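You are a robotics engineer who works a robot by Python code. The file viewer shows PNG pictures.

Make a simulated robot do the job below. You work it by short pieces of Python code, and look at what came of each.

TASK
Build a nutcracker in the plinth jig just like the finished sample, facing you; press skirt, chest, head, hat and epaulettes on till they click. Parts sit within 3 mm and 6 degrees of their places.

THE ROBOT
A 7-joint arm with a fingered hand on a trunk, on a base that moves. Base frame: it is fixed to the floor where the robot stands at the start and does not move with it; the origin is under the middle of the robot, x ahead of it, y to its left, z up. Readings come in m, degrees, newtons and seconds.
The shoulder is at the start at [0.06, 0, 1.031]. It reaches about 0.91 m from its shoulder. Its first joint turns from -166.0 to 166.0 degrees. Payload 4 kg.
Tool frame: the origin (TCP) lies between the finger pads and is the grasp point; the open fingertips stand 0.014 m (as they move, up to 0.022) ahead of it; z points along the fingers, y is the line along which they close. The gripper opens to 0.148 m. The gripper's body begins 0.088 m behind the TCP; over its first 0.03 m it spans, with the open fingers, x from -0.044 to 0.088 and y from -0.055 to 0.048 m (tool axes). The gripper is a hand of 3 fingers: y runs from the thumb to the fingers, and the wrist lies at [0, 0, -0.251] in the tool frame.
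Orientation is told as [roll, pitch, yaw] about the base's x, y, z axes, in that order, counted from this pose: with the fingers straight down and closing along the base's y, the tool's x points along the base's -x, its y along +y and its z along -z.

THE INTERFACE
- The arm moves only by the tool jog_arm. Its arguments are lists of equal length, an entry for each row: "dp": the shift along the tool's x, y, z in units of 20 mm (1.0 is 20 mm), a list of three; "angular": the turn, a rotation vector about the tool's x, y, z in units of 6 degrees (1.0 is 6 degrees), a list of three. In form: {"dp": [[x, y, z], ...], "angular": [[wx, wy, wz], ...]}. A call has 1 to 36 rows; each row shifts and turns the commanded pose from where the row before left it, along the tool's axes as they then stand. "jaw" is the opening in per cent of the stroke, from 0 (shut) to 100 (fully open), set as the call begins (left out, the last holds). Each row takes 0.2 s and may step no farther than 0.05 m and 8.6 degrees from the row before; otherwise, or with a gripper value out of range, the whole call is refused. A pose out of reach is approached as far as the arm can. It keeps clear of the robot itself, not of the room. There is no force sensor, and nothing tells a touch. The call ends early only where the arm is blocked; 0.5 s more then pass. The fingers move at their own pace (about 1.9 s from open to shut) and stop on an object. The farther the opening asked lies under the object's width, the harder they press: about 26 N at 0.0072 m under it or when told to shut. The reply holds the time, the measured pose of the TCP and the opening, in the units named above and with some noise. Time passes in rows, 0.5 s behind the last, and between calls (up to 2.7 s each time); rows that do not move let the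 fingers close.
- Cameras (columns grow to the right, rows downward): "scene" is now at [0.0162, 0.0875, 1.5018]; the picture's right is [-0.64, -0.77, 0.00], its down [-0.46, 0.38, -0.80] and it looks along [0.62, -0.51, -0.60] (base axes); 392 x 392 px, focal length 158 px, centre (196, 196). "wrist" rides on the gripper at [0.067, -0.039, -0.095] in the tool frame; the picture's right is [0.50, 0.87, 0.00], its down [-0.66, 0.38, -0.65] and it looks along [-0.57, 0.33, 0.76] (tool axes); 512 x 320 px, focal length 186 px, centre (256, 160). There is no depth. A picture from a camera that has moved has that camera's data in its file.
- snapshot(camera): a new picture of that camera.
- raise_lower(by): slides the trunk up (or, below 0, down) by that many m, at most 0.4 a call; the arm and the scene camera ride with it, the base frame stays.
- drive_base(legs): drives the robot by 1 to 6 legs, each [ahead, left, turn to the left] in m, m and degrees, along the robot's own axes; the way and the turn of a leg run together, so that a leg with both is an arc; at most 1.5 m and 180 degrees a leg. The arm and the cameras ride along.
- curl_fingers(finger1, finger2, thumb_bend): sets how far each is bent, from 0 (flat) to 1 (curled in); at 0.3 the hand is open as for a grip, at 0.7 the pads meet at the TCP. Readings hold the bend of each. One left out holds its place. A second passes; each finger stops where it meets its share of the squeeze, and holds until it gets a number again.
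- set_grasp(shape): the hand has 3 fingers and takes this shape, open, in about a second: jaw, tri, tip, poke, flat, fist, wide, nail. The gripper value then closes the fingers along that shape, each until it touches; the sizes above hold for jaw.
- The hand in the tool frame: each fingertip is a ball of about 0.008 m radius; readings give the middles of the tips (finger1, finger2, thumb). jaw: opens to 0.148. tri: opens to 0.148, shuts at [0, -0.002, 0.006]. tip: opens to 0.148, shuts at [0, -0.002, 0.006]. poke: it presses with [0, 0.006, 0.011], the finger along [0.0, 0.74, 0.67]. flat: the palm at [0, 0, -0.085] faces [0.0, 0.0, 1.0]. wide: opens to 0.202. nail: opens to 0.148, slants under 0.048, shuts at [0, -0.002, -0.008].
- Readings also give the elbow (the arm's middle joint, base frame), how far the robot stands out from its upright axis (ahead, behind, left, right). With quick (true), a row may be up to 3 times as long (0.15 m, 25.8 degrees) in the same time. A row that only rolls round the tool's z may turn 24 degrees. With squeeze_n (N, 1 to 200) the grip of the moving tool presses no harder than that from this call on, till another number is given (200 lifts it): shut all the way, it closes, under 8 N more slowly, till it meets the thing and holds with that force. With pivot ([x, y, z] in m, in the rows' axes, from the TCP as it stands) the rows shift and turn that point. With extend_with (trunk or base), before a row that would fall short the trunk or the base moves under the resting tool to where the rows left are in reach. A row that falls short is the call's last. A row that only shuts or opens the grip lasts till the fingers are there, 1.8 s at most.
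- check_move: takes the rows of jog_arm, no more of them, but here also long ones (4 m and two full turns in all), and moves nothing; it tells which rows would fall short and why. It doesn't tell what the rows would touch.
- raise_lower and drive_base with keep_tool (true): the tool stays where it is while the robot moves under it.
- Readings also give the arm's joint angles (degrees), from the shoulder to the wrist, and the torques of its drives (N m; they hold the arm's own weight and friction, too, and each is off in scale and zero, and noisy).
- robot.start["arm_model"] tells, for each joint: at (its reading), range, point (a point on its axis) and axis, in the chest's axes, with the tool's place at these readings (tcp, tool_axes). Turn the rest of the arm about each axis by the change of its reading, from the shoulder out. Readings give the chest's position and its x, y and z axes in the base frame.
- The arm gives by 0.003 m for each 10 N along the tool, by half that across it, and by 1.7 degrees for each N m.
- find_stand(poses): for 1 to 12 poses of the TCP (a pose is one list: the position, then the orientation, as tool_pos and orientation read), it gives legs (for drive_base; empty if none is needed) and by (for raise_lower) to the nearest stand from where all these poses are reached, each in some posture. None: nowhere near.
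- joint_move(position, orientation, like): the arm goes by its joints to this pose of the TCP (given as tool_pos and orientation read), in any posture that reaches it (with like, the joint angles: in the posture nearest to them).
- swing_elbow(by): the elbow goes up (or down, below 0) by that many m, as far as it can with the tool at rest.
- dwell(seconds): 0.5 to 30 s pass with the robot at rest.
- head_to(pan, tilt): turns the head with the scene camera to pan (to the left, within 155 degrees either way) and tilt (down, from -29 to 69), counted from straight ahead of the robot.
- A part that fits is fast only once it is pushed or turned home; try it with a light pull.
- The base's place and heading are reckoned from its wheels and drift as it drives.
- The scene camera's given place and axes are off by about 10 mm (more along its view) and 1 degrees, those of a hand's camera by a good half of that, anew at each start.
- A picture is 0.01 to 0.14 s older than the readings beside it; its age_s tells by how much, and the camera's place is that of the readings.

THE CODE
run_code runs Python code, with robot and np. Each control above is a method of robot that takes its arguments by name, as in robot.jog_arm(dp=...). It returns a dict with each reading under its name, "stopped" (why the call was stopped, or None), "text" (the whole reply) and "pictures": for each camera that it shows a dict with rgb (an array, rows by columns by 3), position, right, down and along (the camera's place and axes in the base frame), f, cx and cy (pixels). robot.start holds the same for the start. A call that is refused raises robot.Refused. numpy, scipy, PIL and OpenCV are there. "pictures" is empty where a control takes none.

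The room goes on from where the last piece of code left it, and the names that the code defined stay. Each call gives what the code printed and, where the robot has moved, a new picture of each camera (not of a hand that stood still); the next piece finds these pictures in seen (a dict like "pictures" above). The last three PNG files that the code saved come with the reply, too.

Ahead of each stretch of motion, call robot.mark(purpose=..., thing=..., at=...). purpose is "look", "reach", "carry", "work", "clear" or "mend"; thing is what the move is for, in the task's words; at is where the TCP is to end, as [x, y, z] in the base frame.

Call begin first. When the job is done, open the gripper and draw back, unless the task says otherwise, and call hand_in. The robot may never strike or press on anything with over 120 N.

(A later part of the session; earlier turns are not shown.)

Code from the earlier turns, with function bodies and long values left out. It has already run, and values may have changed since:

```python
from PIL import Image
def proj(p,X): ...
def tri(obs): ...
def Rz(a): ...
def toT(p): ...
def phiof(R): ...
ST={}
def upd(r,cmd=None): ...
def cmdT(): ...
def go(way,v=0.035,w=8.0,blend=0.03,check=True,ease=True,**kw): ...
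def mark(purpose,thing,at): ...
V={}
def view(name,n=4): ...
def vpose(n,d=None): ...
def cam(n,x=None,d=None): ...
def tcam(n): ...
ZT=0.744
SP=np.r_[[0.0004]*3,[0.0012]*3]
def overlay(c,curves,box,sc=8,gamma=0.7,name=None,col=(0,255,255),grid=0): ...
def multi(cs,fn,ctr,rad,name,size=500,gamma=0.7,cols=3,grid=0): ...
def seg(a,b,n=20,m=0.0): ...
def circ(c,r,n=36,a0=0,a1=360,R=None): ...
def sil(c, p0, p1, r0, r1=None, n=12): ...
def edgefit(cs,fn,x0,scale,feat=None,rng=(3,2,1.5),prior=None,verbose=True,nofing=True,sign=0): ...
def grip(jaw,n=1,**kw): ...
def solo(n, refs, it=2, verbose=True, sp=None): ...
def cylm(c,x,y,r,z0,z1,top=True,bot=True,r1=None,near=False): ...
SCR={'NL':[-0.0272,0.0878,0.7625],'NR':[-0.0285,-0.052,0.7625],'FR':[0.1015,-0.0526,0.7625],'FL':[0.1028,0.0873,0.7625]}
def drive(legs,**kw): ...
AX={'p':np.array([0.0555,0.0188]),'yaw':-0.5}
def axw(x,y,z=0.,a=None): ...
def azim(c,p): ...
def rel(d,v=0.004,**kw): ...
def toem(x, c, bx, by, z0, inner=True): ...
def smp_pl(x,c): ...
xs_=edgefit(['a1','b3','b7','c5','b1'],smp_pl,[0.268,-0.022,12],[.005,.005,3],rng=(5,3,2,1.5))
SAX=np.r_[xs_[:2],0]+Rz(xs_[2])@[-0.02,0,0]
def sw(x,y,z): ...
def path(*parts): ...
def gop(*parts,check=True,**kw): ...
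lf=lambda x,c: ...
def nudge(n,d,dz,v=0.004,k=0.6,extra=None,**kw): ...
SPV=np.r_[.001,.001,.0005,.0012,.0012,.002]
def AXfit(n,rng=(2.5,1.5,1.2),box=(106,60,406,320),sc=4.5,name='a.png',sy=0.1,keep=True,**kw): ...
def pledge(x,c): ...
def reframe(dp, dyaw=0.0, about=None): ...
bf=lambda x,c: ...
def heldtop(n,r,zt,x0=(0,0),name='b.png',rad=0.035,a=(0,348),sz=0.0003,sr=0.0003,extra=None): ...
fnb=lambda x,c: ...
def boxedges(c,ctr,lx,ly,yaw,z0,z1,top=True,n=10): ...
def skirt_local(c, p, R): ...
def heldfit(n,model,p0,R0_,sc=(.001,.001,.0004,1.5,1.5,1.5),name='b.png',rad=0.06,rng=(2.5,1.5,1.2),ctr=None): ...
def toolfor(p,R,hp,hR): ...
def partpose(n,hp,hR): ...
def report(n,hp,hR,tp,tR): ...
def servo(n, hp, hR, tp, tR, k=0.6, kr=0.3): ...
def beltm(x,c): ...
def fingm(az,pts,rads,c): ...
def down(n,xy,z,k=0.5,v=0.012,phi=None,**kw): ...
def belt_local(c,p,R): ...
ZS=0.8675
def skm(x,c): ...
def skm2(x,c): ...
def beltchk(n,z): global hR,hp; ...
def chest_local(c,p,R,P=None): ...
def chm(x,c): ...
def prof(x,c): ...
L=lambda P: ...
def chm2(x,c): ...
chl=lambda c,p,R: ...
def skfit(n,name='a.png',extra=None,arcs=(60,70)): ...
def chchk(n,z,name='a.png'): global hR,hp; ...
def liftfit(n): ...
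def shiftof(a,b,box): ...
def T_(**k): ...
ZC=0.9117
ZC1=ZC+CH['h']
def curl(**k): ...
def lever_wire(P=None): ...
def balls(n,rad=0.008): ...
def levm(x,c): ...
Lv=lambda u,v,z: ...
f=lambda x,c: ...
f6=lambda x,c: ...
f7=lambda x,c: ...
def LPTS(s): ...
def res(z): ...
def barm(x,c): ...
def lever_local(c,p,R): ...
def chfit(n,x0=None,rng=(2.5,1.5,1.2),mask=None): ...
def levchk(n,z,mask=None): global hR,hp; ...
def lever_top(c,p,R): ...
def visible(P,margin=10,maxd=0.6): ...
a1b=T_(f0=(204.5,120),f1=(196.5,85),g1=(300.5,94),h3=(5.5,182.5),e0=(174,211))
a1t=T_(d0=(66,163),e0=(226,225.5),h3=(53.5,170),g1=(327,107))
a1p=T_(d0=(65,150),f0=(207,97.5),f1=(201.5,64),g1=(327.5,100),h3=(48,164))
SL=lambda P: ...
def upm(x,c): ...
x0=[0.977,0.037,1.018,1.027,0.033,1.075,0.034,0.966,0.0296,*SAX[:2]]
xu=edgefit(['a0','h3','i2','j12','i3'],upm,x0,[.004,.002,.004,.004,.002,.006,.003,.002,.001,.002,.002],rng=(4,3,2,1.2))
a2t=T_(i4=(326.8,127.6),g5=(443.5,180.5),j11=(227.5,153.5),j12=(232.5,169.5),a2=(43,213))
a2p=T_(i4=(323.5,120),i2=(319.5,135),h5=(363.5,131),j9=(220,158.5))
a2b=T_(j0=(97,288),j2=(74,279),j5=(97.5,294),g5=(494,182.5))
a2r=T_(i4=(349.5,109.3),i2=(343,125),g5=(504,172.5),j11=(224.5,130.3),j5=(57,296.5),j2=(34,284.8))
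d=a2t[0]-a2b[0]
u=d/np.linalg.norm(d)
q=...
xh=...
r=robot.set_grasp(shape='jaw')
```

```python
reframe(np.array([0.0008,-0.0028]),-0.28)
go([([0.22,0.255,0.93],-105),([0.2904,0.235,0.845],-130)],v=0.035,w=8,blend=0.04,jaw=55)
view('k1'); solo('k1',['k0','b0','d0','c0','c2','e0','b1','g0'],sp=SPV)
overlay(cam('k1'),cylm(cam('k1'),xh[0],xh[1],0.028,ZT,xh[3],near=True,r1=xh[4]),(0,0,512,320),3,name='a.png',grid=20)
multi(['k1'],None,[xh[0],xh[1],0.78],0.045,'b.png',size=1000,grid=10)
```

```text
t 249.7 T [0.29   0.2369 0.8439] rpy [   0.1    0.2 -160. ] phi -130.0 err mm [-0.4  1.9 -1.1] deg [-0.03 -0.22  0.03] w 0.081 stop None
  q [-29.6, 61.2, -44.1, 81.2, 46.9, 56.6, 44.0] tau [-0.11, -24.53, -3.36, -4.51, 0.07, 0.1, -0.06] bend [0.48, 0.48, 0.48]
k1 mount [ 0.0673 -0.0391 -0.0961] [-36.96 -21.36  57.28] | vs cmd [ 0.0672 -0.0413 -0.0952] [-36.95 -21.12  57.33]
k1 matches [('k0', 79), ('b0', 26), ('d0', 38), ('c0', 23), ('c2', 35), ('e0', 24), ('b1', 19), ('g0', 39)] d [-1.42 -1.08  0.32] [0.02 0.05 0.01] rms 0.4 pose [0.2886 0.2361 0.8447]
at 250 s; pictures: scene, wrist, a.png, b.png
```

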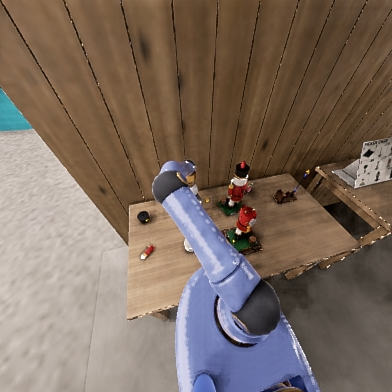

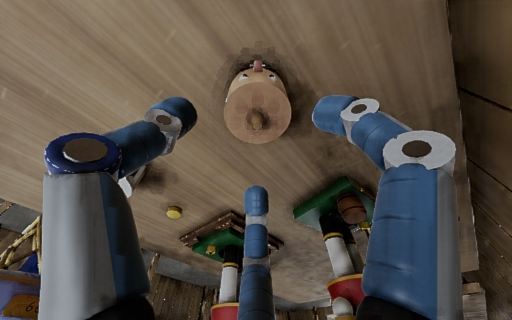

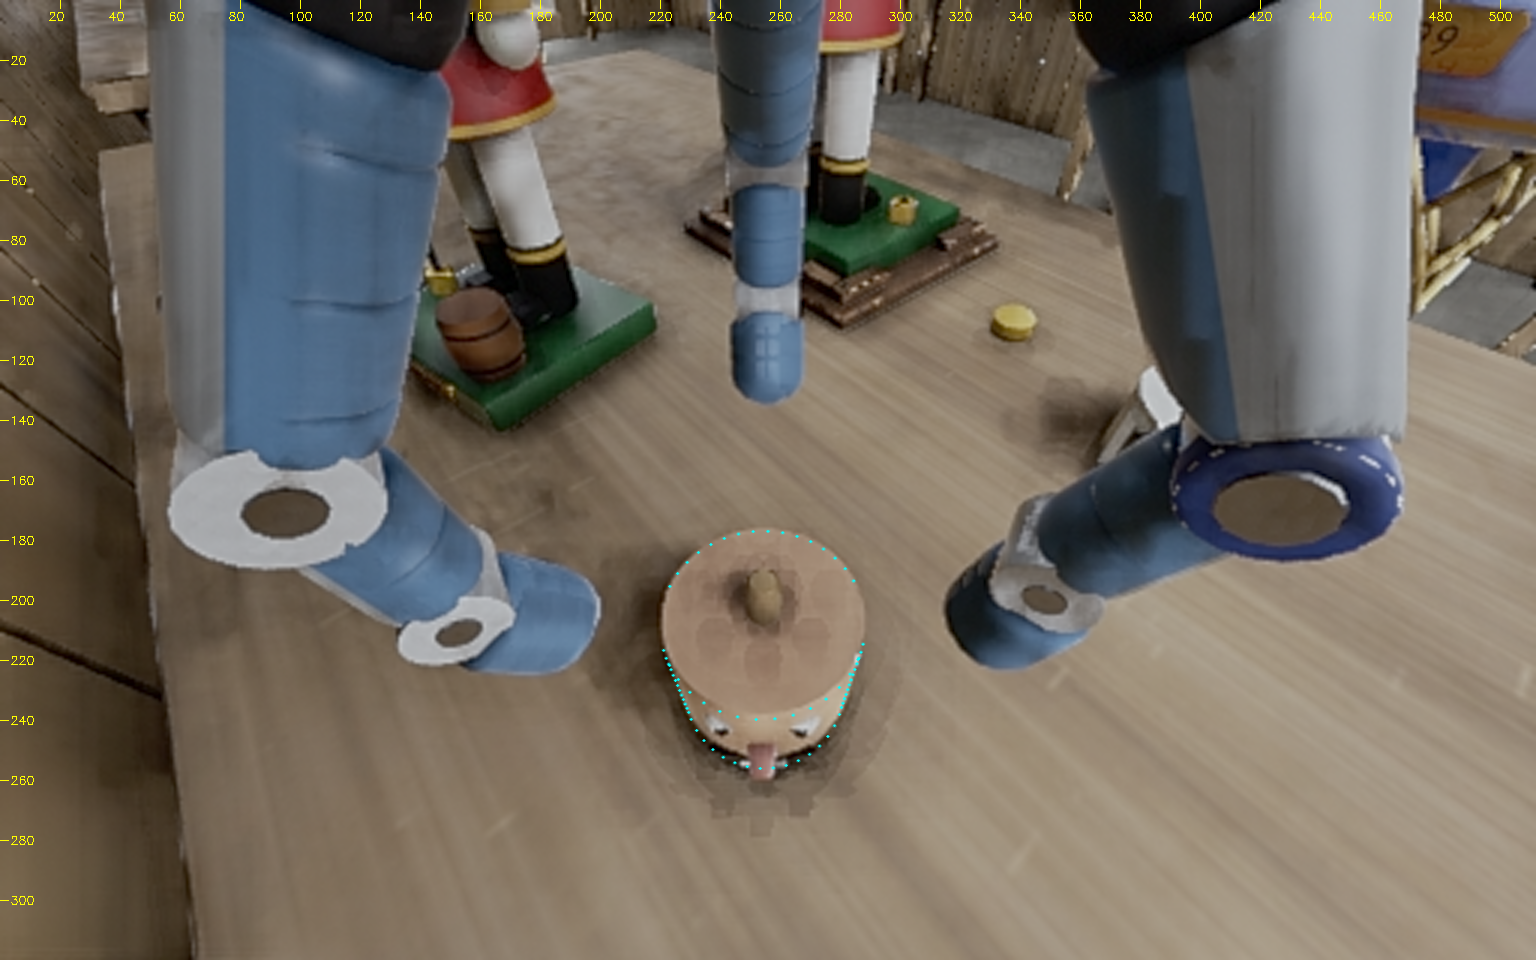

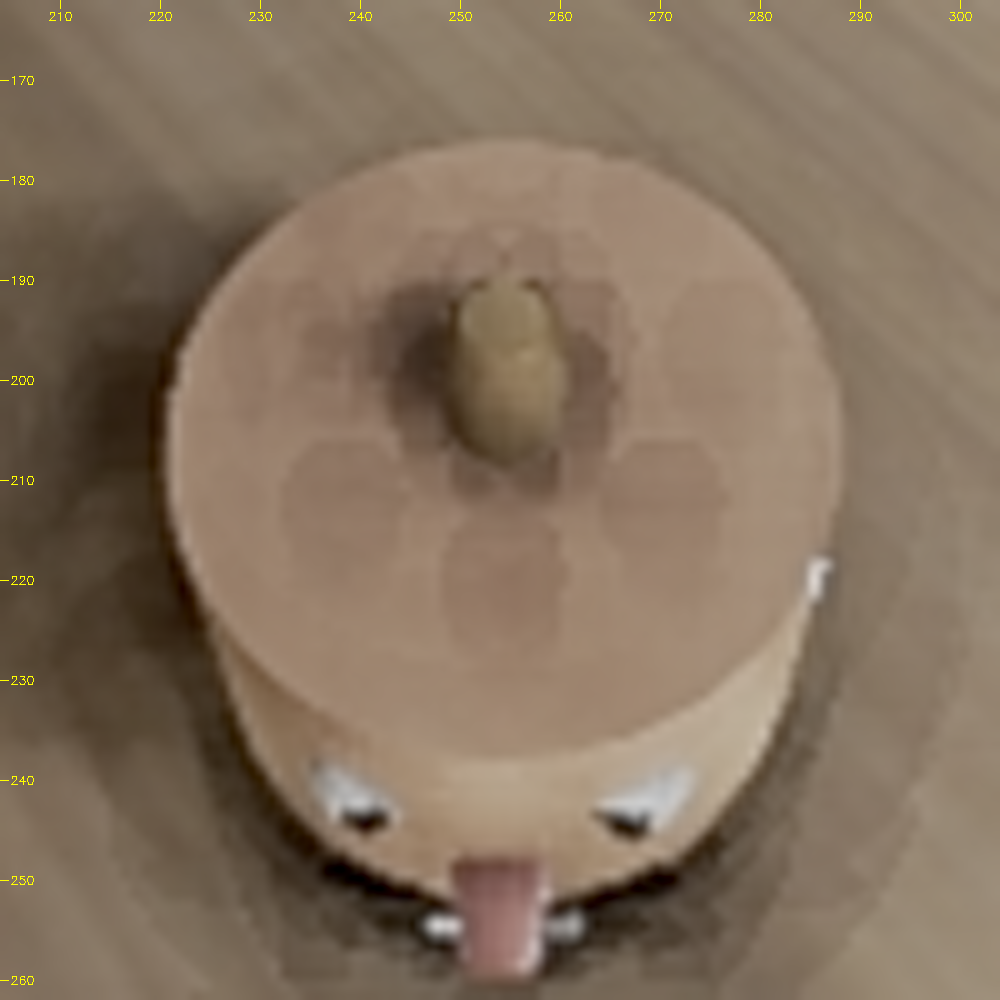

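```python
xh2=edgefit(['k1','b1','d0','d1','c0','b2'],lambda x,c:[circ([x[0],x[1],x[2]],x[3],40,0,351)],[xh[0],xh[1],xh[3],xh[4]],[.002,.002,.002,.001],rng=(2,1.5,1.2))
xh1=edgefit(['k1'],lambda x,c:[circ([x[0],x[1],xh2[2]],xh2[3],40,0,351)],xh2[:2],[.002,.002],rng=(2,1.5,1.2))
HH=xh2[2]-ZT; HRr=xh2[3]
down('k1',xh1,ZT+0.036,v=0.016)
grip(0,squeeze_n=200)
view('k2'); solo('k2',['k0','k1','b0','d0','c0','c2','g0'],sp=SPV)
multi([tcam('k2')],None,[0,0,0.0],0.05,'b.png',size=1200,grid=10)
```

```text
fit [0.2899 0.2349 0.7938 0.029 ] sd [0.0001 0.0001 0.0001 0.    ] rms 0.73
fit [0.2896 0.2343] sd [0.0001 0.0001] rms 0.29
t 251.3 T [0.2911 0.2357 0.778 ] rpy [   0.2    0.2 -159.9] phi -129.9 err mm [ 0.7  2.  -0.3] deg [-0.12 -0.26  0.13] w 0.081 stop None
  q [-27.0, 67.9, -39.8, 79.0, 49.6, 50.9, 43.0] tau [0.05, -25.52, -3.04, -3.82, 0.07, -0.06, -0.07] bend [0.48, 0.48, 0.48]
t 253.1 T [0.2911 0.2356 0.7779] rpy [   0.2    0.2 -159.9] phi -129.9 err mm [ 0.7  1.9 -0.4] deg [-0.12 -0.26  0.13] w 0.0524 stop None
  q [-27.0, 67.8, -39.8, 79.1, 49.6, 50.8, 42.9] tau [-0.19, -26.05, -3.23, -4.31, 0.01, 0.03, -0.03] bend [0.57, 0.56, 0.56]
  tips [[0.0293, 0.0172, 0.0054], [-0.0292, 0.0174, 0.0063], [0.0002, -0.0316, 0.0047]]
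k2 mount [ 0.0689 -0.0395 -0.0948] [-36.94 -21.37  57.33] | vs cmd [ 0.0698 -0.0415 -0.0945] [-37.03 -21.05  57.31]
k2 matches [('k0', 56), ('k1', 66), ('b0', 22), ('d0', 23), ('c0', 23), ('c2', 30), ('g0', 31)] d [-1.9  -0.7   0.49] [ 0.05 -0.03 -0.03] rms 0.38 pose [0.29   0.2356 0.7783]
at 253 s; pictures: scene, wrist, b.png
```

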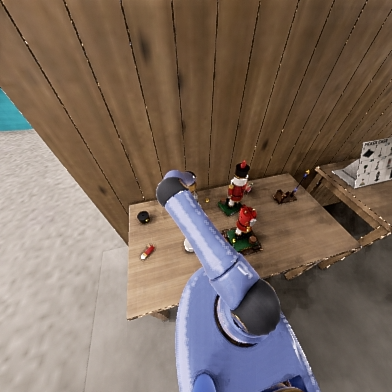

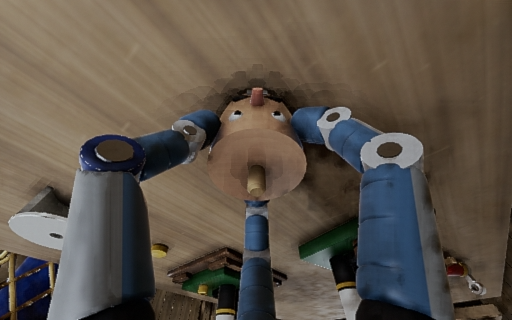

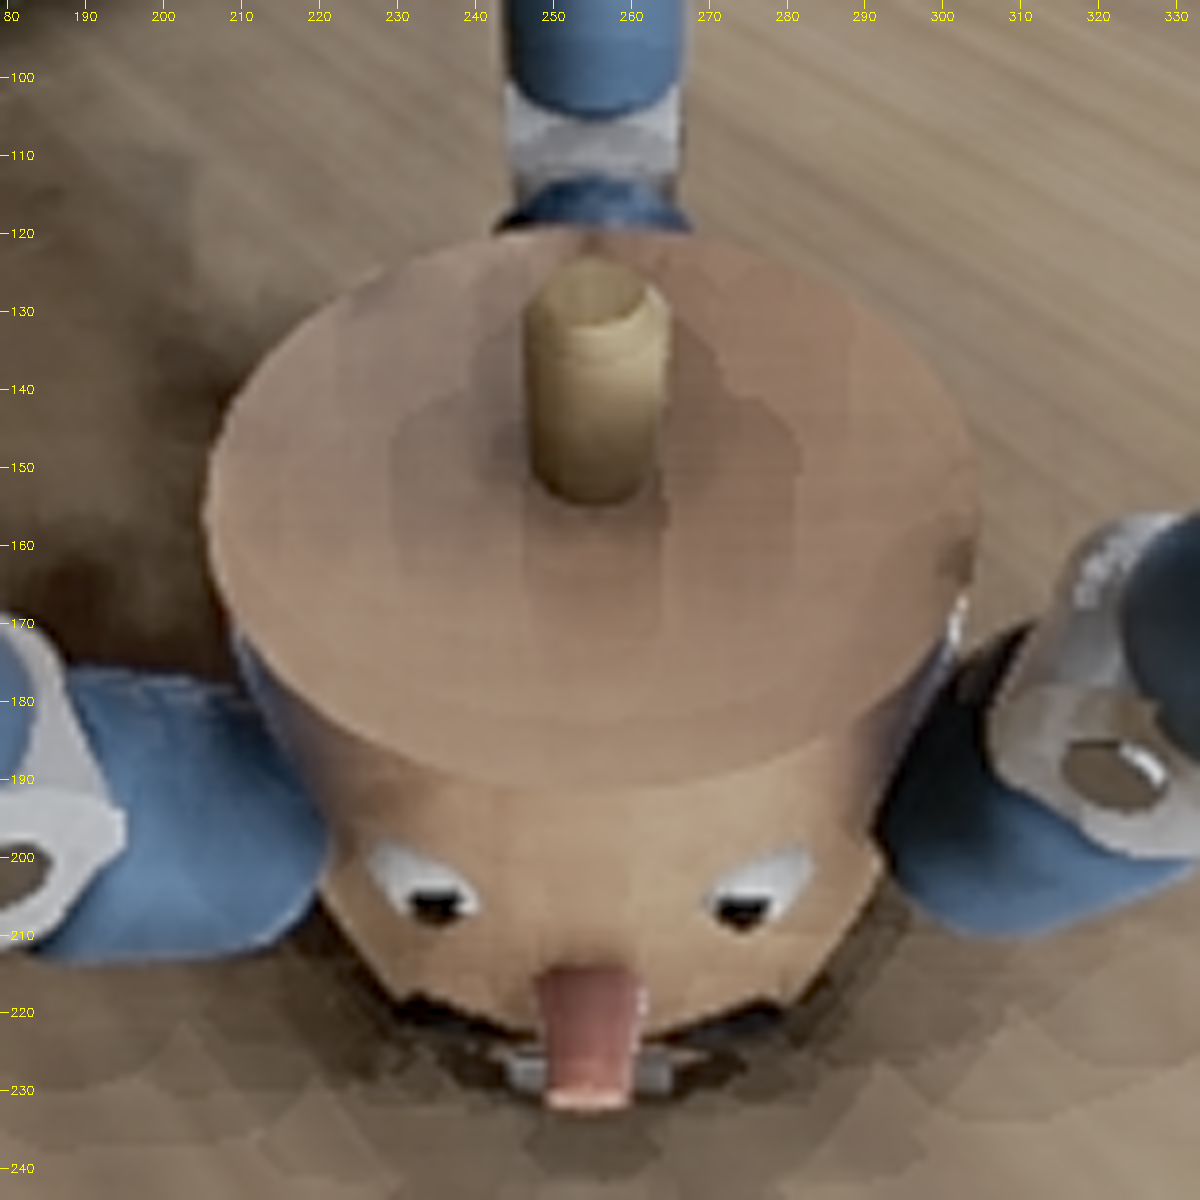

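```python
x2=edgefit(['k2'],lambda x,c:[circ([x[0],x[1],x[2]],HRr,40,0,351),circ([x[0],x[1],x[2]],0.0045,10,-10,110)],[*xh1,xh2[2]],[.002,.002,.0005],rng=(2.5,1.5,1.2))
def shifted(n,d): c=dict(cam(n)); c['position']=c['position']-np.r_[d,0]; return c
c1,c2=shifted('k1',xh1),shifted('k2',x2[:2])
P={k:tri([(c1,*a),(c2,*b)]) for k,(a,b) in dict(pl=((240.3,243.8),(235,206.3)),pr=((267,244.5),(274.2,207)),nose=((253.8,259.8),(254.3,232.3)),noseroot=((253.7,247.7),(254.7,214.2)),peg=((254.1,193.3),(255.4,127.7))).items()}
for k,(p_,e) in P.items(): print(k,np.round((p_-[0,0,ZT])*1e3,1),round(np.hypot(*p_[:2])*1e3,1),round(np.degrees(np.arctan2(p_[1],p_[0])),1),e)
m=(P['pl'][0]+P['pr'][0])/2; yh=np.mean([np.degrees(np.arctan2(q[1],q[0])) for q in (m,P['nose'][0],P['noseroot'][0])]); print(yh)
NO=[Rz(yh).T@(P[k][0]-[0,0,ZT]) for k in ('noseroot','nose','pl','peg')]; print(NO)
def head_local(c,p,R):
    cl={'position':R.T@(c['position']-p)}; a=azim(cl,[0,0]); A,B=NO[0]*[1,0,1],NO[1]*[1,0,1]; e=NO[2]
    out=[circ([0,0,HH],HRr,44,0,352),circ([0,0,HH],0.0045,8,a-60,a+60),circ([0,0,NO[3][2]],0.0031,8,a+110,a+250)]+sil(cl,[0,0,HH+0.002],[0,0,HH+0.013],0.0045,n=8)
    for k in(1,-1): out+=[seg(A+[0,k*0.004,0],B+[0,k*0.0034,0],8,0.1)]
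    out+=[seg(B+[0,-0.002,0],B+[0,0.002,0],4)]
    return [q@R.T+p for q in out]
pt,Rt=vpose('k2'); hp=Rt.T@(np.r_[x2[:2],x2[2]-HH]-pt); hR=Rt.T@Rz(yh)
hp1,hR1=heldfit('k2',head_local,hp,hR,sc=(.001,.001,.0004,.3,.3,1),name=None); print(hp,hp1)
multi([tcam('k2')],lambda c:head_local(c,hp1,hR1),[0,0,0.0],0.05,'b.png',size=900,grid=10)
```

```text
fit [0.2901 0.2348 0.7944] sd [0.0001 0.0001 0.0002] rms 0.46
pl [27.2 14.3 36. ] 30.7 27.7 [array([ 0.2, -0.1]), array([-0.4,  0.1])]
pr [11.1 29.1 36.9] 31.2 69.1 [array([0., 0.]), array([-0.1, -0. ])]
nose [24.2 27.4 18.5] 36.5 48.5 [array([-0.,  0.]), array([ 0., -0.])]
noseroot [19.3 21.8 27.3] 29.1 48.5 [array([0.2, 0. ]), array([-0.2, -0. ])]
peg [-0.   0.2 68.4] 0.2 105.7 [array([0.2, 0. ]), array([-0.3, -0. ])]
48.541759029096795
[array([ 0.0291, -0.    ,  0.0273]), array([ 0.0365, -0.    ,  0.0185]), array([ 0.0287, -0.0109,  0.036 ]), array([0.0001, 0.0001, 0.0684])]
fit [-0.0002  0.0007  0.0354 -0.0316 -0.0382 -0.1957] sd [0.0002 0.0002 0.0001 0.1967 0.2004 0.2517] rms 0.62
[-0.0003  0.0007  0.0354] [-0.0002  0.0007  0.0354]
at 253 s; pictures: b.png
```

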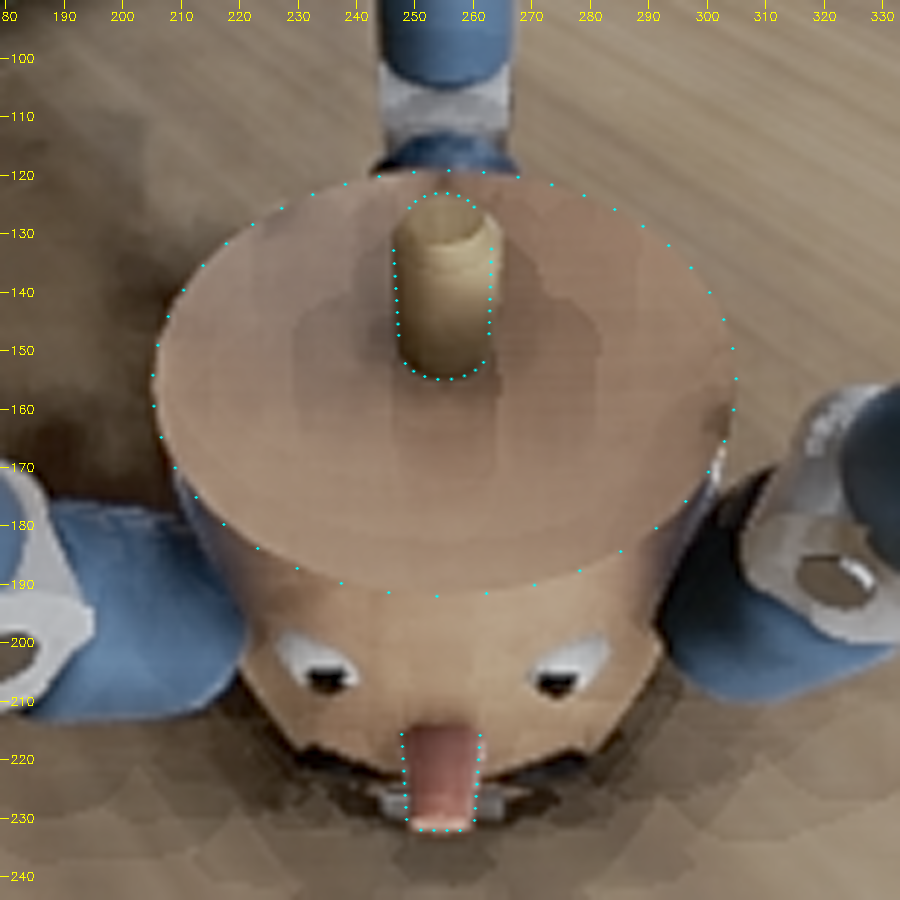

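```python
hp,hR=hp1,hR1
ZCP=ZC1+0.014
tR=Rz(180+AX['yaw']); pd,Rd=toolfor(axw(0,0,ZCP+0.010),tR,hp,hR); print(pd,phiof(Rd))
mark('carry','head',toolfor(axw(0,0,ZC1),tR,hp,hR)[0])
p0=cmdT()[0]
gop(([(p0+[0,0,0.04],None),([0.21,0.21,0.94],-90),([0.11,0.15,1.04],-35),([0.062,0.06,1.052],-3),(pd+[0,0.008,0.008],Rd),(pd,Rd)],dict(v=0.035,blend=0.03)))
REFJ=['a1','a6','d2','c2','e3','g0','h3','i2','i4','j12','k0']
view('k3'); solo('k3',REFJ,sp=SPV*2)
hp,hR=heldfit('k3',head_local,hp,hR,sc=(.001,.001,.0005,1,1,1),name=None); print(hp)
def front_model(x,c,lever=True):
    a=np.r_[x[:2],x[2]]; W=lambda q:np.asarray(q)@Rz(180+x[2]).T+np.r_[x[:2],0]
    out=[circ([x[0],x[1],ZS+0.002],0.0396,24,azim(c,x)-60,azim(c,x)+60),circ(axw(-0.028,0.048,0.7865,a),0.0036,16,0,338)]
    if lever:
        zb=0.9702-0.0033; out+=[W(seg([0.0442,-0.013,zb],[0.0442,0.013,zb],10))]+[W(seg([0.0378,k*0.0139,zb],[0.0436,k*0.0139,zb],5)) for k in(1,-1)]
    return out
x=edgefit(['k3'],front_model,[*AX['p'],AX['yaw']],[.002,.002,.3],rng=(2.5,1.5,1.2))
overlay(cam('k3'),front_model(x,cam('k3'))+chest_local(cam('k3'),np.r_[x[:2],ZC],Rz(180+x[2]))[:2]+head_local(cam('k3'),*partpose('k3',hp,hR)),(156,100,356,320),5,name='a.png',grid=20)
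report('k3',hp,hR,np.r_[x[:2],ZCP],tR)
```

```text
[0.0563 0.0176 1.0374] 2.1047783824283464
t 257.6 T [0.0563 0.0191 1.0357] rpy [  0.1  -0.1 -27.7] phi 2.3 err mm [-0.   1.5 -1.7] deg [-0.17 -0.31  0.23] w 0.0521 stop None
  q [-9.9, 10.3, -44.5, 117.3, 8.8, 55.7, -101.7] tau [-0.45, -10.77, -0.77, -5.99, -0.16, -0.05, -0.01] bend [0.57, 0.56, 0.56]
k3 mount [ 0.0682 -0.0372 -0.0941] [-36.94 -21.25  57.34] | vs cmd [ 0.0693 -0.0361 -0.092 ] [-37.15 -21.48  57.02]
k3 matches [('a1', 62), ('a6', 33), ('d2', 45), ('c2', 43), ('e3', 50), ('g0', 44), ('h3', 72), ('i2', 147), ('i4', 124), ('j12', 71), ('k0', 42)] d [-0.84 -0.66  0.42] [0.04 0.09 0.04] rms 0.14 pose [0.0553 0.0195 1.0356]
fit [-0.0004  0.0007  0.035  -0.6962  0.5654  1.449 ] sd [0.0002 0.0002 0.0001 0.2164 0.1945 0.2357] rms 0.64
[-0.0004  0.0007  0.035 ]
fit [0.0571 0.0178 0.6284] sd [0.0001 0.0001 0.186 ] rms 0.54
part at [0.056  0.02   1.0006] need mm [ 1.2 -2.1 -8.6] deg [-0.76  0.02  1.18] tips (array([-0.0011,  0.001 ]), np.float64(0.03368931437243598))
at 258 s; pictures: scene, wrist, a.png
```

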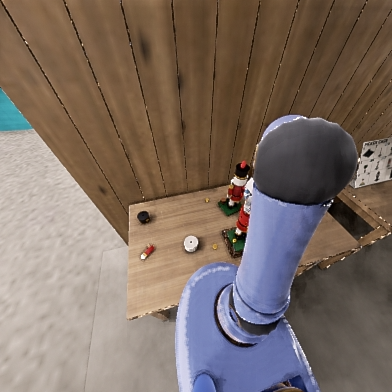

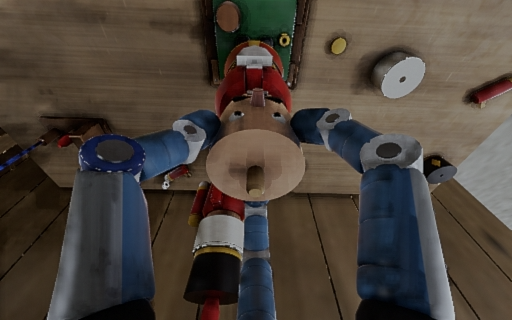

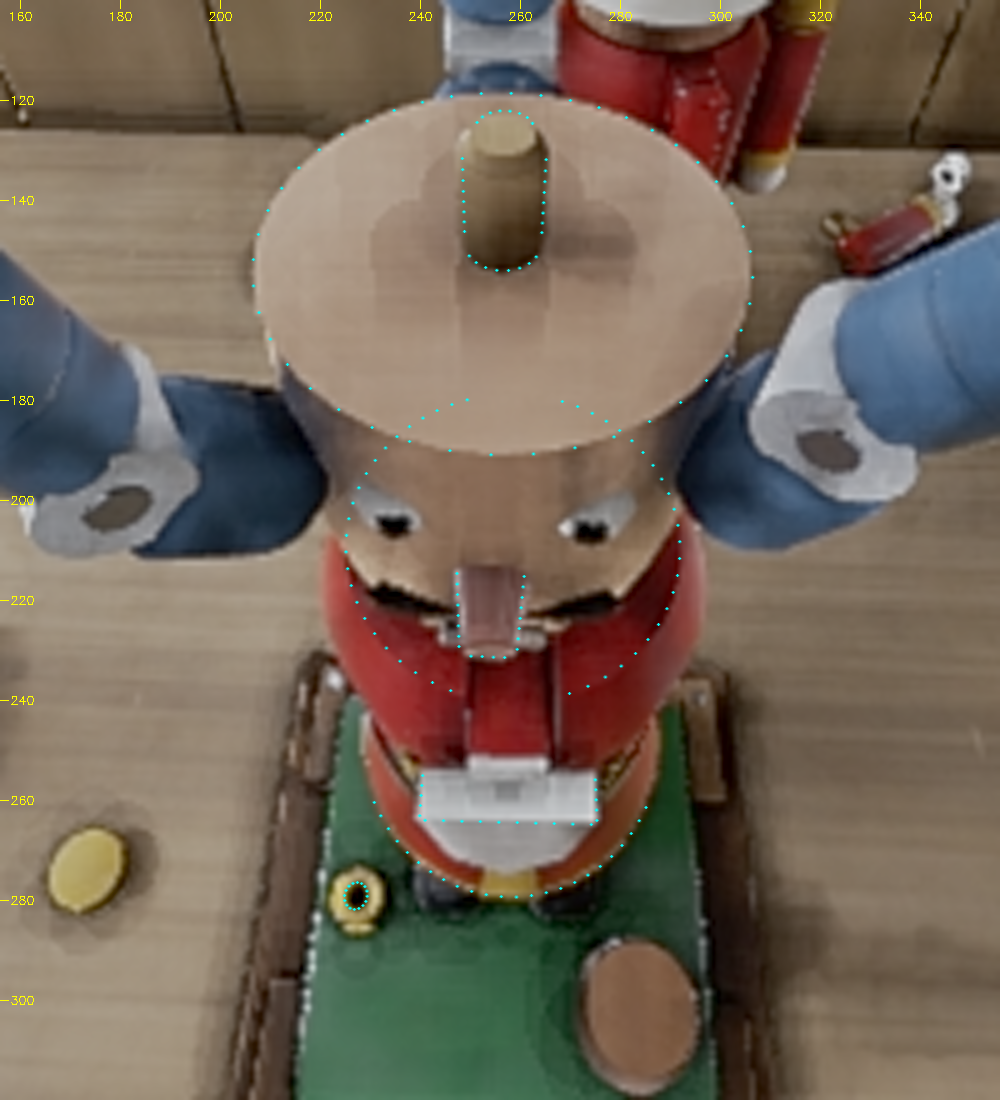

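```python
AX['p']=np.array([0.0569,0.0181])
p,R=servo('k3',hp,hR,axw(0,0,ZCP),tR,k=0.3); print(p-cmdT()[0])
go([(p+[0,0,0.003],R)],v=0.003)
def hdchk(n,z,name=None,rng=(2.5,1.5,1.2)):
    global hp,hR
    view(n); solo(n,REFJ,sp=SPV*1.5)
    hp,hR=heldfit(n,head_local,hp,hR,sc=(.001,.001,.001,.7,.7,.7),name=None,rng=rng); print(hp)
    x=edgefit([n],front_model,[*AX['p'],AX['yaw']],[.002,.002,.3],rng=(2.5,1.5,1.2))
    if name: overlay(cam(n),front_model(x,cam(n))+head_local(cam(n),*partpose(n,hp,hR)),(156,100,356,320),5,name=name,grid=20)
    report(n,hp,hR,axw(0,0,z),tR); return x
x=hdchk('k4',ZCP)
```

```text
[ 0.0006 -0.0008 -0.0091]
t 258.4 T [0.0561 0.0206 1.031 ] rpy [ -0.4  -0.6 -26.8] phi 3.2 err mm [-0.8  3.8 -0.3] deg [-0.05 -0.49 -0.14] w 0.0521 stop None
  q [-10.1, 10.2, -44.3, 118.2, 8.5, 54.2, -102.0] tau [-0.39, -11.4, -0.76, -6.26, -0.14, -0.03, 0.0] bend [0.57, 0.56, 0.56]
k4 mount [ 0.0675 -0.0381 -0.0943] [-36.93 -21.31  57.3 ] | vs cmd [ 0.0708 -0.0352 -0.0934] [-37.31 -21.68  57.34]
k4 matches [('a1', 55), ('a6', 34), ('d2', 45), ('c2', 36), ('e3', 40), ('g0', 38), ('h3', 73), ('i2', 143), ('i4', 117), ('j12', 72), ('k0', 41)] d [-0.91 -1.57  0.64] [ 0.1  -0.01 -0.12] rms 0.14 pose [0.0552 0.0194 1.0313]
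fit [-0.0004  0.0007  0.035   0.0349  0.001  -0.0105] sd [0.0002 0.0002 0.0001 0.2122 0.1887 0.233 ] rms 0.63
[-0.0004  0.0007  0.035 ]
fit [0.057  0.0178 0.6528] sd [0.0001 0.0001 0.18  ] rms 0.54
part at [0.056  0.0195 0.9963] need mm [ 0.9 -1.4 -4.2] deg [-0.08  0.33  0.42] tips (array([-0.0011,  0.001 ]), np.float64(0.03368931437243598))
at 258 s; pictures: scene, wrist
```

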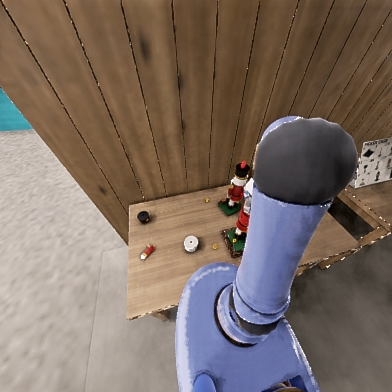

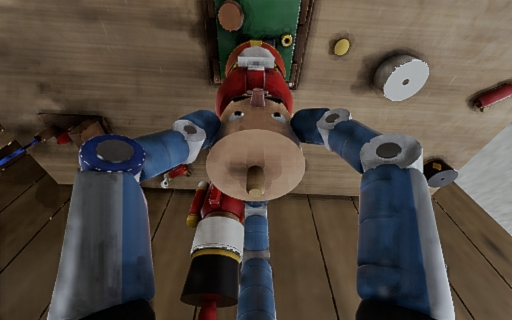

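```python
p,R=servo('k4',hp,hR,axw(0,0,ZCP),tR,k=0.0,kr=0.1); print(p-cmdT()[0])
go([(p+[0,0,0.003],R),(p+[0,0,-0.005],R)],v=0.002,blend=0.0003)
x=hdchk('k5',ZC1)
```

```text
[ 0.0011 -0.0013 -0.0042]
t 260.3 T [0.0588 0.0171 1.0215] rpy [ -1.   -0.1 -26.3] phi 3.7 err mm [ 0.8  1.7 -0.6] deg [-0.29 -0.06 -0.04] w 0.0521 stop None
  q [-11.9, 12.7, -46.9, 118.1, 10.5, 53.4, -104.4] tau [0.1, -11.39, -0.98, -6.55, -0.14, -0.27, -0.03] bend [0.57, 0.56, 0.56]
k5 mount [ 0.0675 -0.0384 -0.0957] [-37.03 -21.28  57.4 ] | vs cmd [ 0.0679 -0.036  -0.0951] [-36.91 -21.57  57.34]
k5 matches [('a1', 53), ('a6', 32), ('d2', 40), ('c2', 35), ('e3', 41), ('g0', 34), ('h3', 68), ('i2', 143), ('i4', 124), ('j12', 69), ('k0', 40)] d [-1.5  -0.39 -0.09] [ 0.05  0.02 -0.02] rms 0.15 pose [0.0572 0.0171 1.0217]
fit [-0.0003  0.0007  0.035  -0.1276  0.1657 -0.1292] sd [0.0002 0.0002 0.0001 0.2098 0.1788 0.2322] rms 0.66
[-0.0003  0.0007  0.035 ]
fit [0.057  0.0178 0.6909] sd [0.0001 0.0001 0.1887] rms 0.53
part at [0.0576 0.017  0.9867] need mm [-0.7  1.1 -8.7] deg [ 0.04 -0.47 -0.26] tips (array([-0.0011,  0.001 ]), np.float64(0.03368931437243598))
at 260 s; pictures: scene, wrist
```

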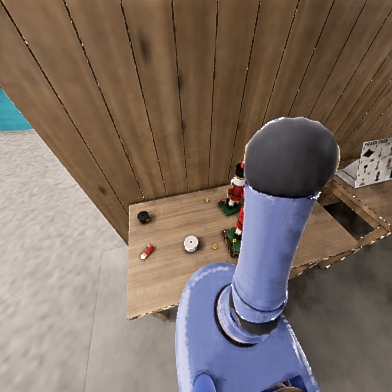

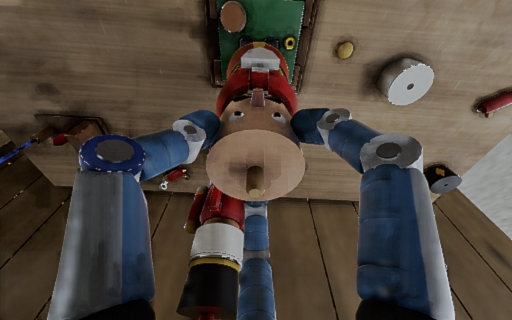

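```python
mark('work','head',toolfor(axw(0,0,ZC1),tR,hp,hR)[0])
p0=cmdT()[0]
go([(p0+[-0.0003,0.0003,-0.003],None),(p0+[-0.0003,0.0003,-0.0145],None)],v=0.002,blend=0.0003)
hp=hp+[0,0,-0.001]
x=hdchk('k6',ZC1,'a.png',rng=(4,3,2,1.2))
```

```text
t 262.5 T [0.0569 0.0189 1.0126] rpy [ -0.8  -0.4 -26.3] phi 3.7 err mm [-0.9  3.2  5. ] deg [-0.24 -0.42 -0.04] w 0.0524 stop None
  q [-11.0, 13.7, -46.2, 119.0, 11.7, 51.5, -105.6] tau [0.25, -6.26, -1.1, -2.44, -0.64, -0.78, -0.01] bend [0.57, 0.56, 0.56]
k6 mount [ 0.0656 -0.0396 -0.0942] [-37.   -21.24  57.3 ] | vs cmd [ 0.0686 -0.0371 -0.0988] [-37.22 -21.69  57.19]
k6 matches [('a1', 49), ('a6', 30), ('d2', 38), ('c2', 38), ('e3', 41), ('g0', 33), ('h3', 70), ('i2', 147), ('i4', 122), ('j12', 71), ('k0', 39)] d [-0.75 -1.32  0.12] [-0.    0.06 -0.11] rms 0.15 pose [0.0566 0.0169 1.0123]
fit [-0.0001  0.0008  0.034  -0.2979  0.0497 -0.2286] sd [0.0002 0.0002 0.0001 0.2014 0.1706 0.2236] rms 0.68
[-0.0001  0.0008  0.034 ]
fit [0.057  0.0174 0.6347] sd [0.0001 0.0001 0.1742] rms 0.52
part at [0.057  0.0171 0.9783] need mm [-0.1  1.  -0.2] deg [-0.23 -0.09 -0.46] tips (array([-0.0016,  0.0007]), np.float64(0.03332681129595174))
at 263 s; pictures: scene, wrist, a.png
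```

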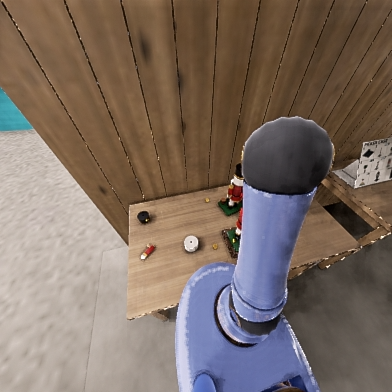

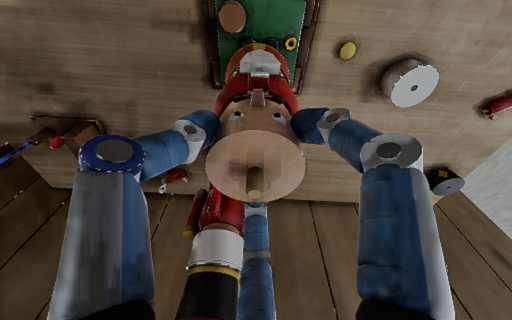

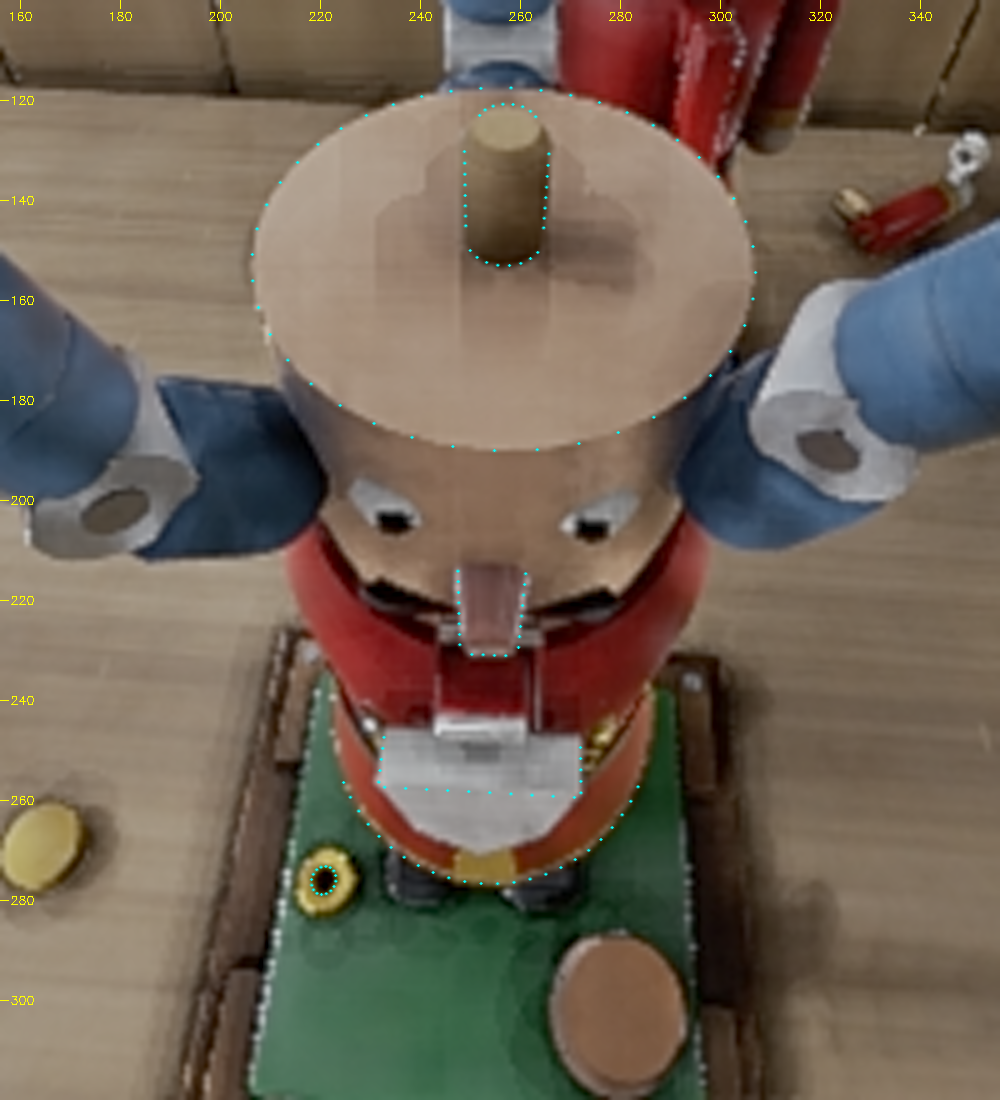

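```python
rel([0,0,0.012],v=0.004)
x=hdchk('k7',ZC1,None)
def liftcmp(a,b,dz,feats):
    for k,(P,h) in feats.items():
        u=np.round(proj(cam(a),P)).astype(int); box=(u[0]-h[0],u[1]-h[1],u[0]+h[0],min(u[1]+h[1],318))
        print(k,'seen',np.round(shiftof(a,b,box),2),'if stayed',np.round(proj(cam(b),P)-proj(cam(a),P),2),'if rose',np.round(proj(cam(b),P+[0,0,dz])-proj(cam(a),P),2))
dz=partpose('k7',hp,hR)[0][2]-0.9783; print(dz)
FE={'beard':(axw(-0.0442,0,0.9669),(22,4)),'teeth':(axw(-0.039,0,0.973),(10,4)),'hem':(axw(-0.0396,0,ZS),(10,4)),'socket':(axw(-0.028,0.048,0.7865),(9,9)),'barrel':(axw(-0.055,-0.0378,0.808),(18,18)),'screw':(np.array(SCR['FR']),(4,4))}
liftcmp('k6','k7',dz,FE)
Image.fromarray(np.hstack([overlay(cam(n),[],(196,190,316,320),6,grid=10) for n in ('k6','k7')])).save('a.png')
```

```text
t 263.7 T [0.0586 0.0177 1.0188] rpy [ -0.9  -0.1 -26.2] phi 3.8 err mm [ 0.9  2.  -0.8] deg [-0.2  -0.1   0.06] w 0.0524 stop None
  q [-11.6, 12.7, -46.4, 118.5, 10.4, 52.8, -104.3] tau [-0.21, -12.84, -1.1, -7.6, -0.16, 0.01, -0.05] bend [0.57, 0.56, 0.56]
k7 mount [ 0.0673 -0.0382 -0.0946] [-37.05 -21.37  57.48] | vs cmd [ 0.0676 -0.0359 -0.0938] [-37.03 -21.57  57.34]
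k7 matches [('a1', 53), ('a6', 33), ('d2', 39), ('c2', 35), ('e3', 37), ('g0', 33), ('h3', 72), ('i2', 140), ('i4', 123), ('j12', 72), ('k0', 40)] d [-1.87 -0.53  0.65] [-0.02  0.02 -0.11] rms 0.15 pose [0.0568 0.0175 1.0192]
fit [-0.0001  0.0005  0.035   0.1239 -0.0721  0.1281] sd [0.0002 0.0002 0.0001 0.2122 0.181  0.2422] rms 0.58
[-0.0001  0.0005  0.035 ]
fit [0.0577 0.0172 0.8507] sd [0.0001 0.0001 0.1884] rms 0.49
part at [0.0569 0.0173 0.9842] need mm [-0.   0.8 -6.2] deg [-0.11 -0.31 -0.32] tips (array([-0.0012, -0.    ]), np.float64(0.03338382998403105))
0.0059267987593238924
beard seen [0.68 0.35] if stayed [0.87 2.64] if rose [0.82 0.56]
teeth seen [0.27 0.54] if stayed [0.86 3.13] if rose [0.82 0.67]
hem seen [ 0.65 -0.16] if stayed [0.58 0.79] if rose [ 0.56 -0.14]
socket seen [ 0.65 -0.16] if stayed [1.12 0.37] if rose [ 0.6  -0.35]
barrel seen [ 0.72 -0.12] if stayed [-0.15 -0.1 ] if rose [ 0.36 -0.47]
screw seen [-0.18  0.35] if stayed [-0.31  0.84] if rose [ 0.23 -0.26]
at 264 s; pictures: scene, wrist, a.png
```

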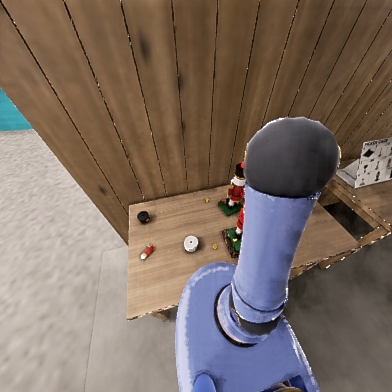

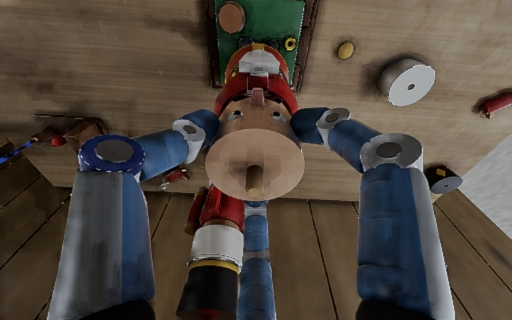

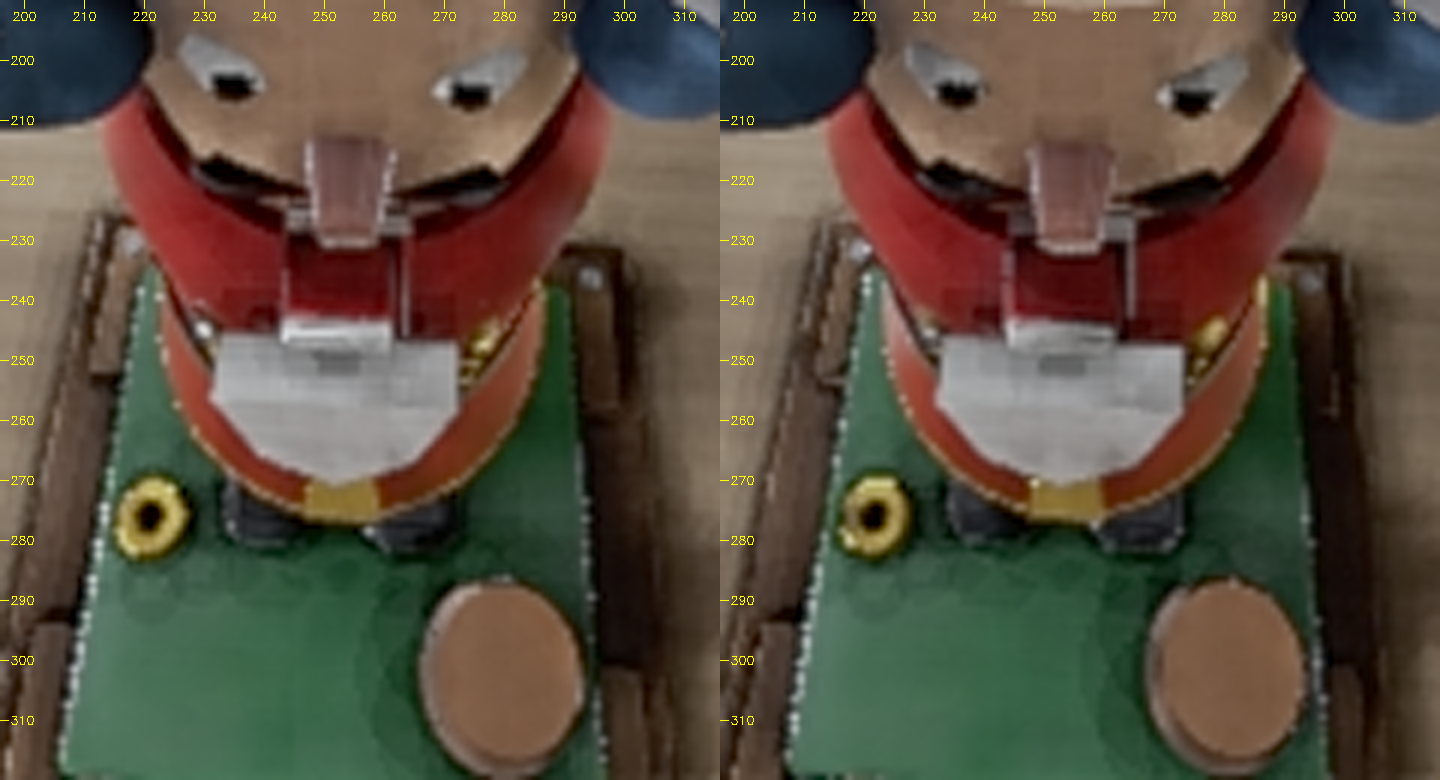

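```python
rel([-0.0003,0,-0.0072],v=0.002)
x=hdchk('k8',ZC1,None)
print(visible([0.07,0.29,0.78])[:20])
multi(['k0','k2','g1','g2','g3','f0','e0','k8','d2'],None,[0.07,0.29,0.768],0.058,'a.png',size=560,grid=10)
```

```text
t 265.2 T [0.0573 0.0179 1.0129] rpy [ -0.8  -0.2 -26.2] phi 3.8 err mm [-0.1  2.2  0.5] deg [-0.15 -0.24  0.06] w 0.0523 stop None
  q [-11.0, 13.4, -46.0, 119.0, 11.2, 51.8, -105.1] tau [-0.04, -11.57, -1.05, -6.96, -0.18, 0.01, -0.01] bend [0.57, 0.56, 0.56]
k8 mount [ 0.0673 -0.0376 -0.0951] [-36.9  -21.39  57.34] | vs cmd [ 0.0688 -0.0358 -0.0954] [-37.02 -21.63  57.19]
k8 matches [('a1', 51), ('a6', 34), ('d2', 42), ('c2', 35), ('e3', 41), ('g0', 32), ('h3', 68), ('i2', 147), ('i4', 119), ('j12', 70), ('k0', 40)] d [-0.67 -1.39  0.4 ] [ 0.02  0.05 -0.14] rms 0.16 pose [0.0568 0.017  1.0133]
fit [-0.0002  0.0005  0.0349 -0.0422 -0.1099  0.2504] sd [0.0002 0.0002 0.0001 0.2012 0.1852 0.2242] rms 0.59
[-0.0002  0.0005  0.0349]
fit [0.0572 0.0172 0.7449] sd [0.0001 0.0001 0.1803] rms 0.57
part at [0.0571 0.0169 0.9784] need mm [-0.2  1.2 -0.4] deg [-0.12 -0.13 -0.1 ] tips (array([-0.0012, -0.    ]), np.float64(0.03338382998403105))
[(0.185, 'k2'), (0.225, 'g2'), (0.236, 'k1'), (0.241, 'd5'), (0.249, 'a11'), (0.25, 'a12'), (0.254, 'a10'), (0.257, 'a9'), (0.258, 'g1'), (0.258, 'i5'), (0.259, 'i8'), (0.26, 'i6'), (0.261, 'i4'), (0.261, 'i7'), (0.278, 'h6'), (0.282, 'i3'), (0.283, 'a7'), (0.285, 'k0'), (0.294, 'i2'), (0.301, 'h5')]
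at 265 s; pictures: scene, wrist, a.png
```

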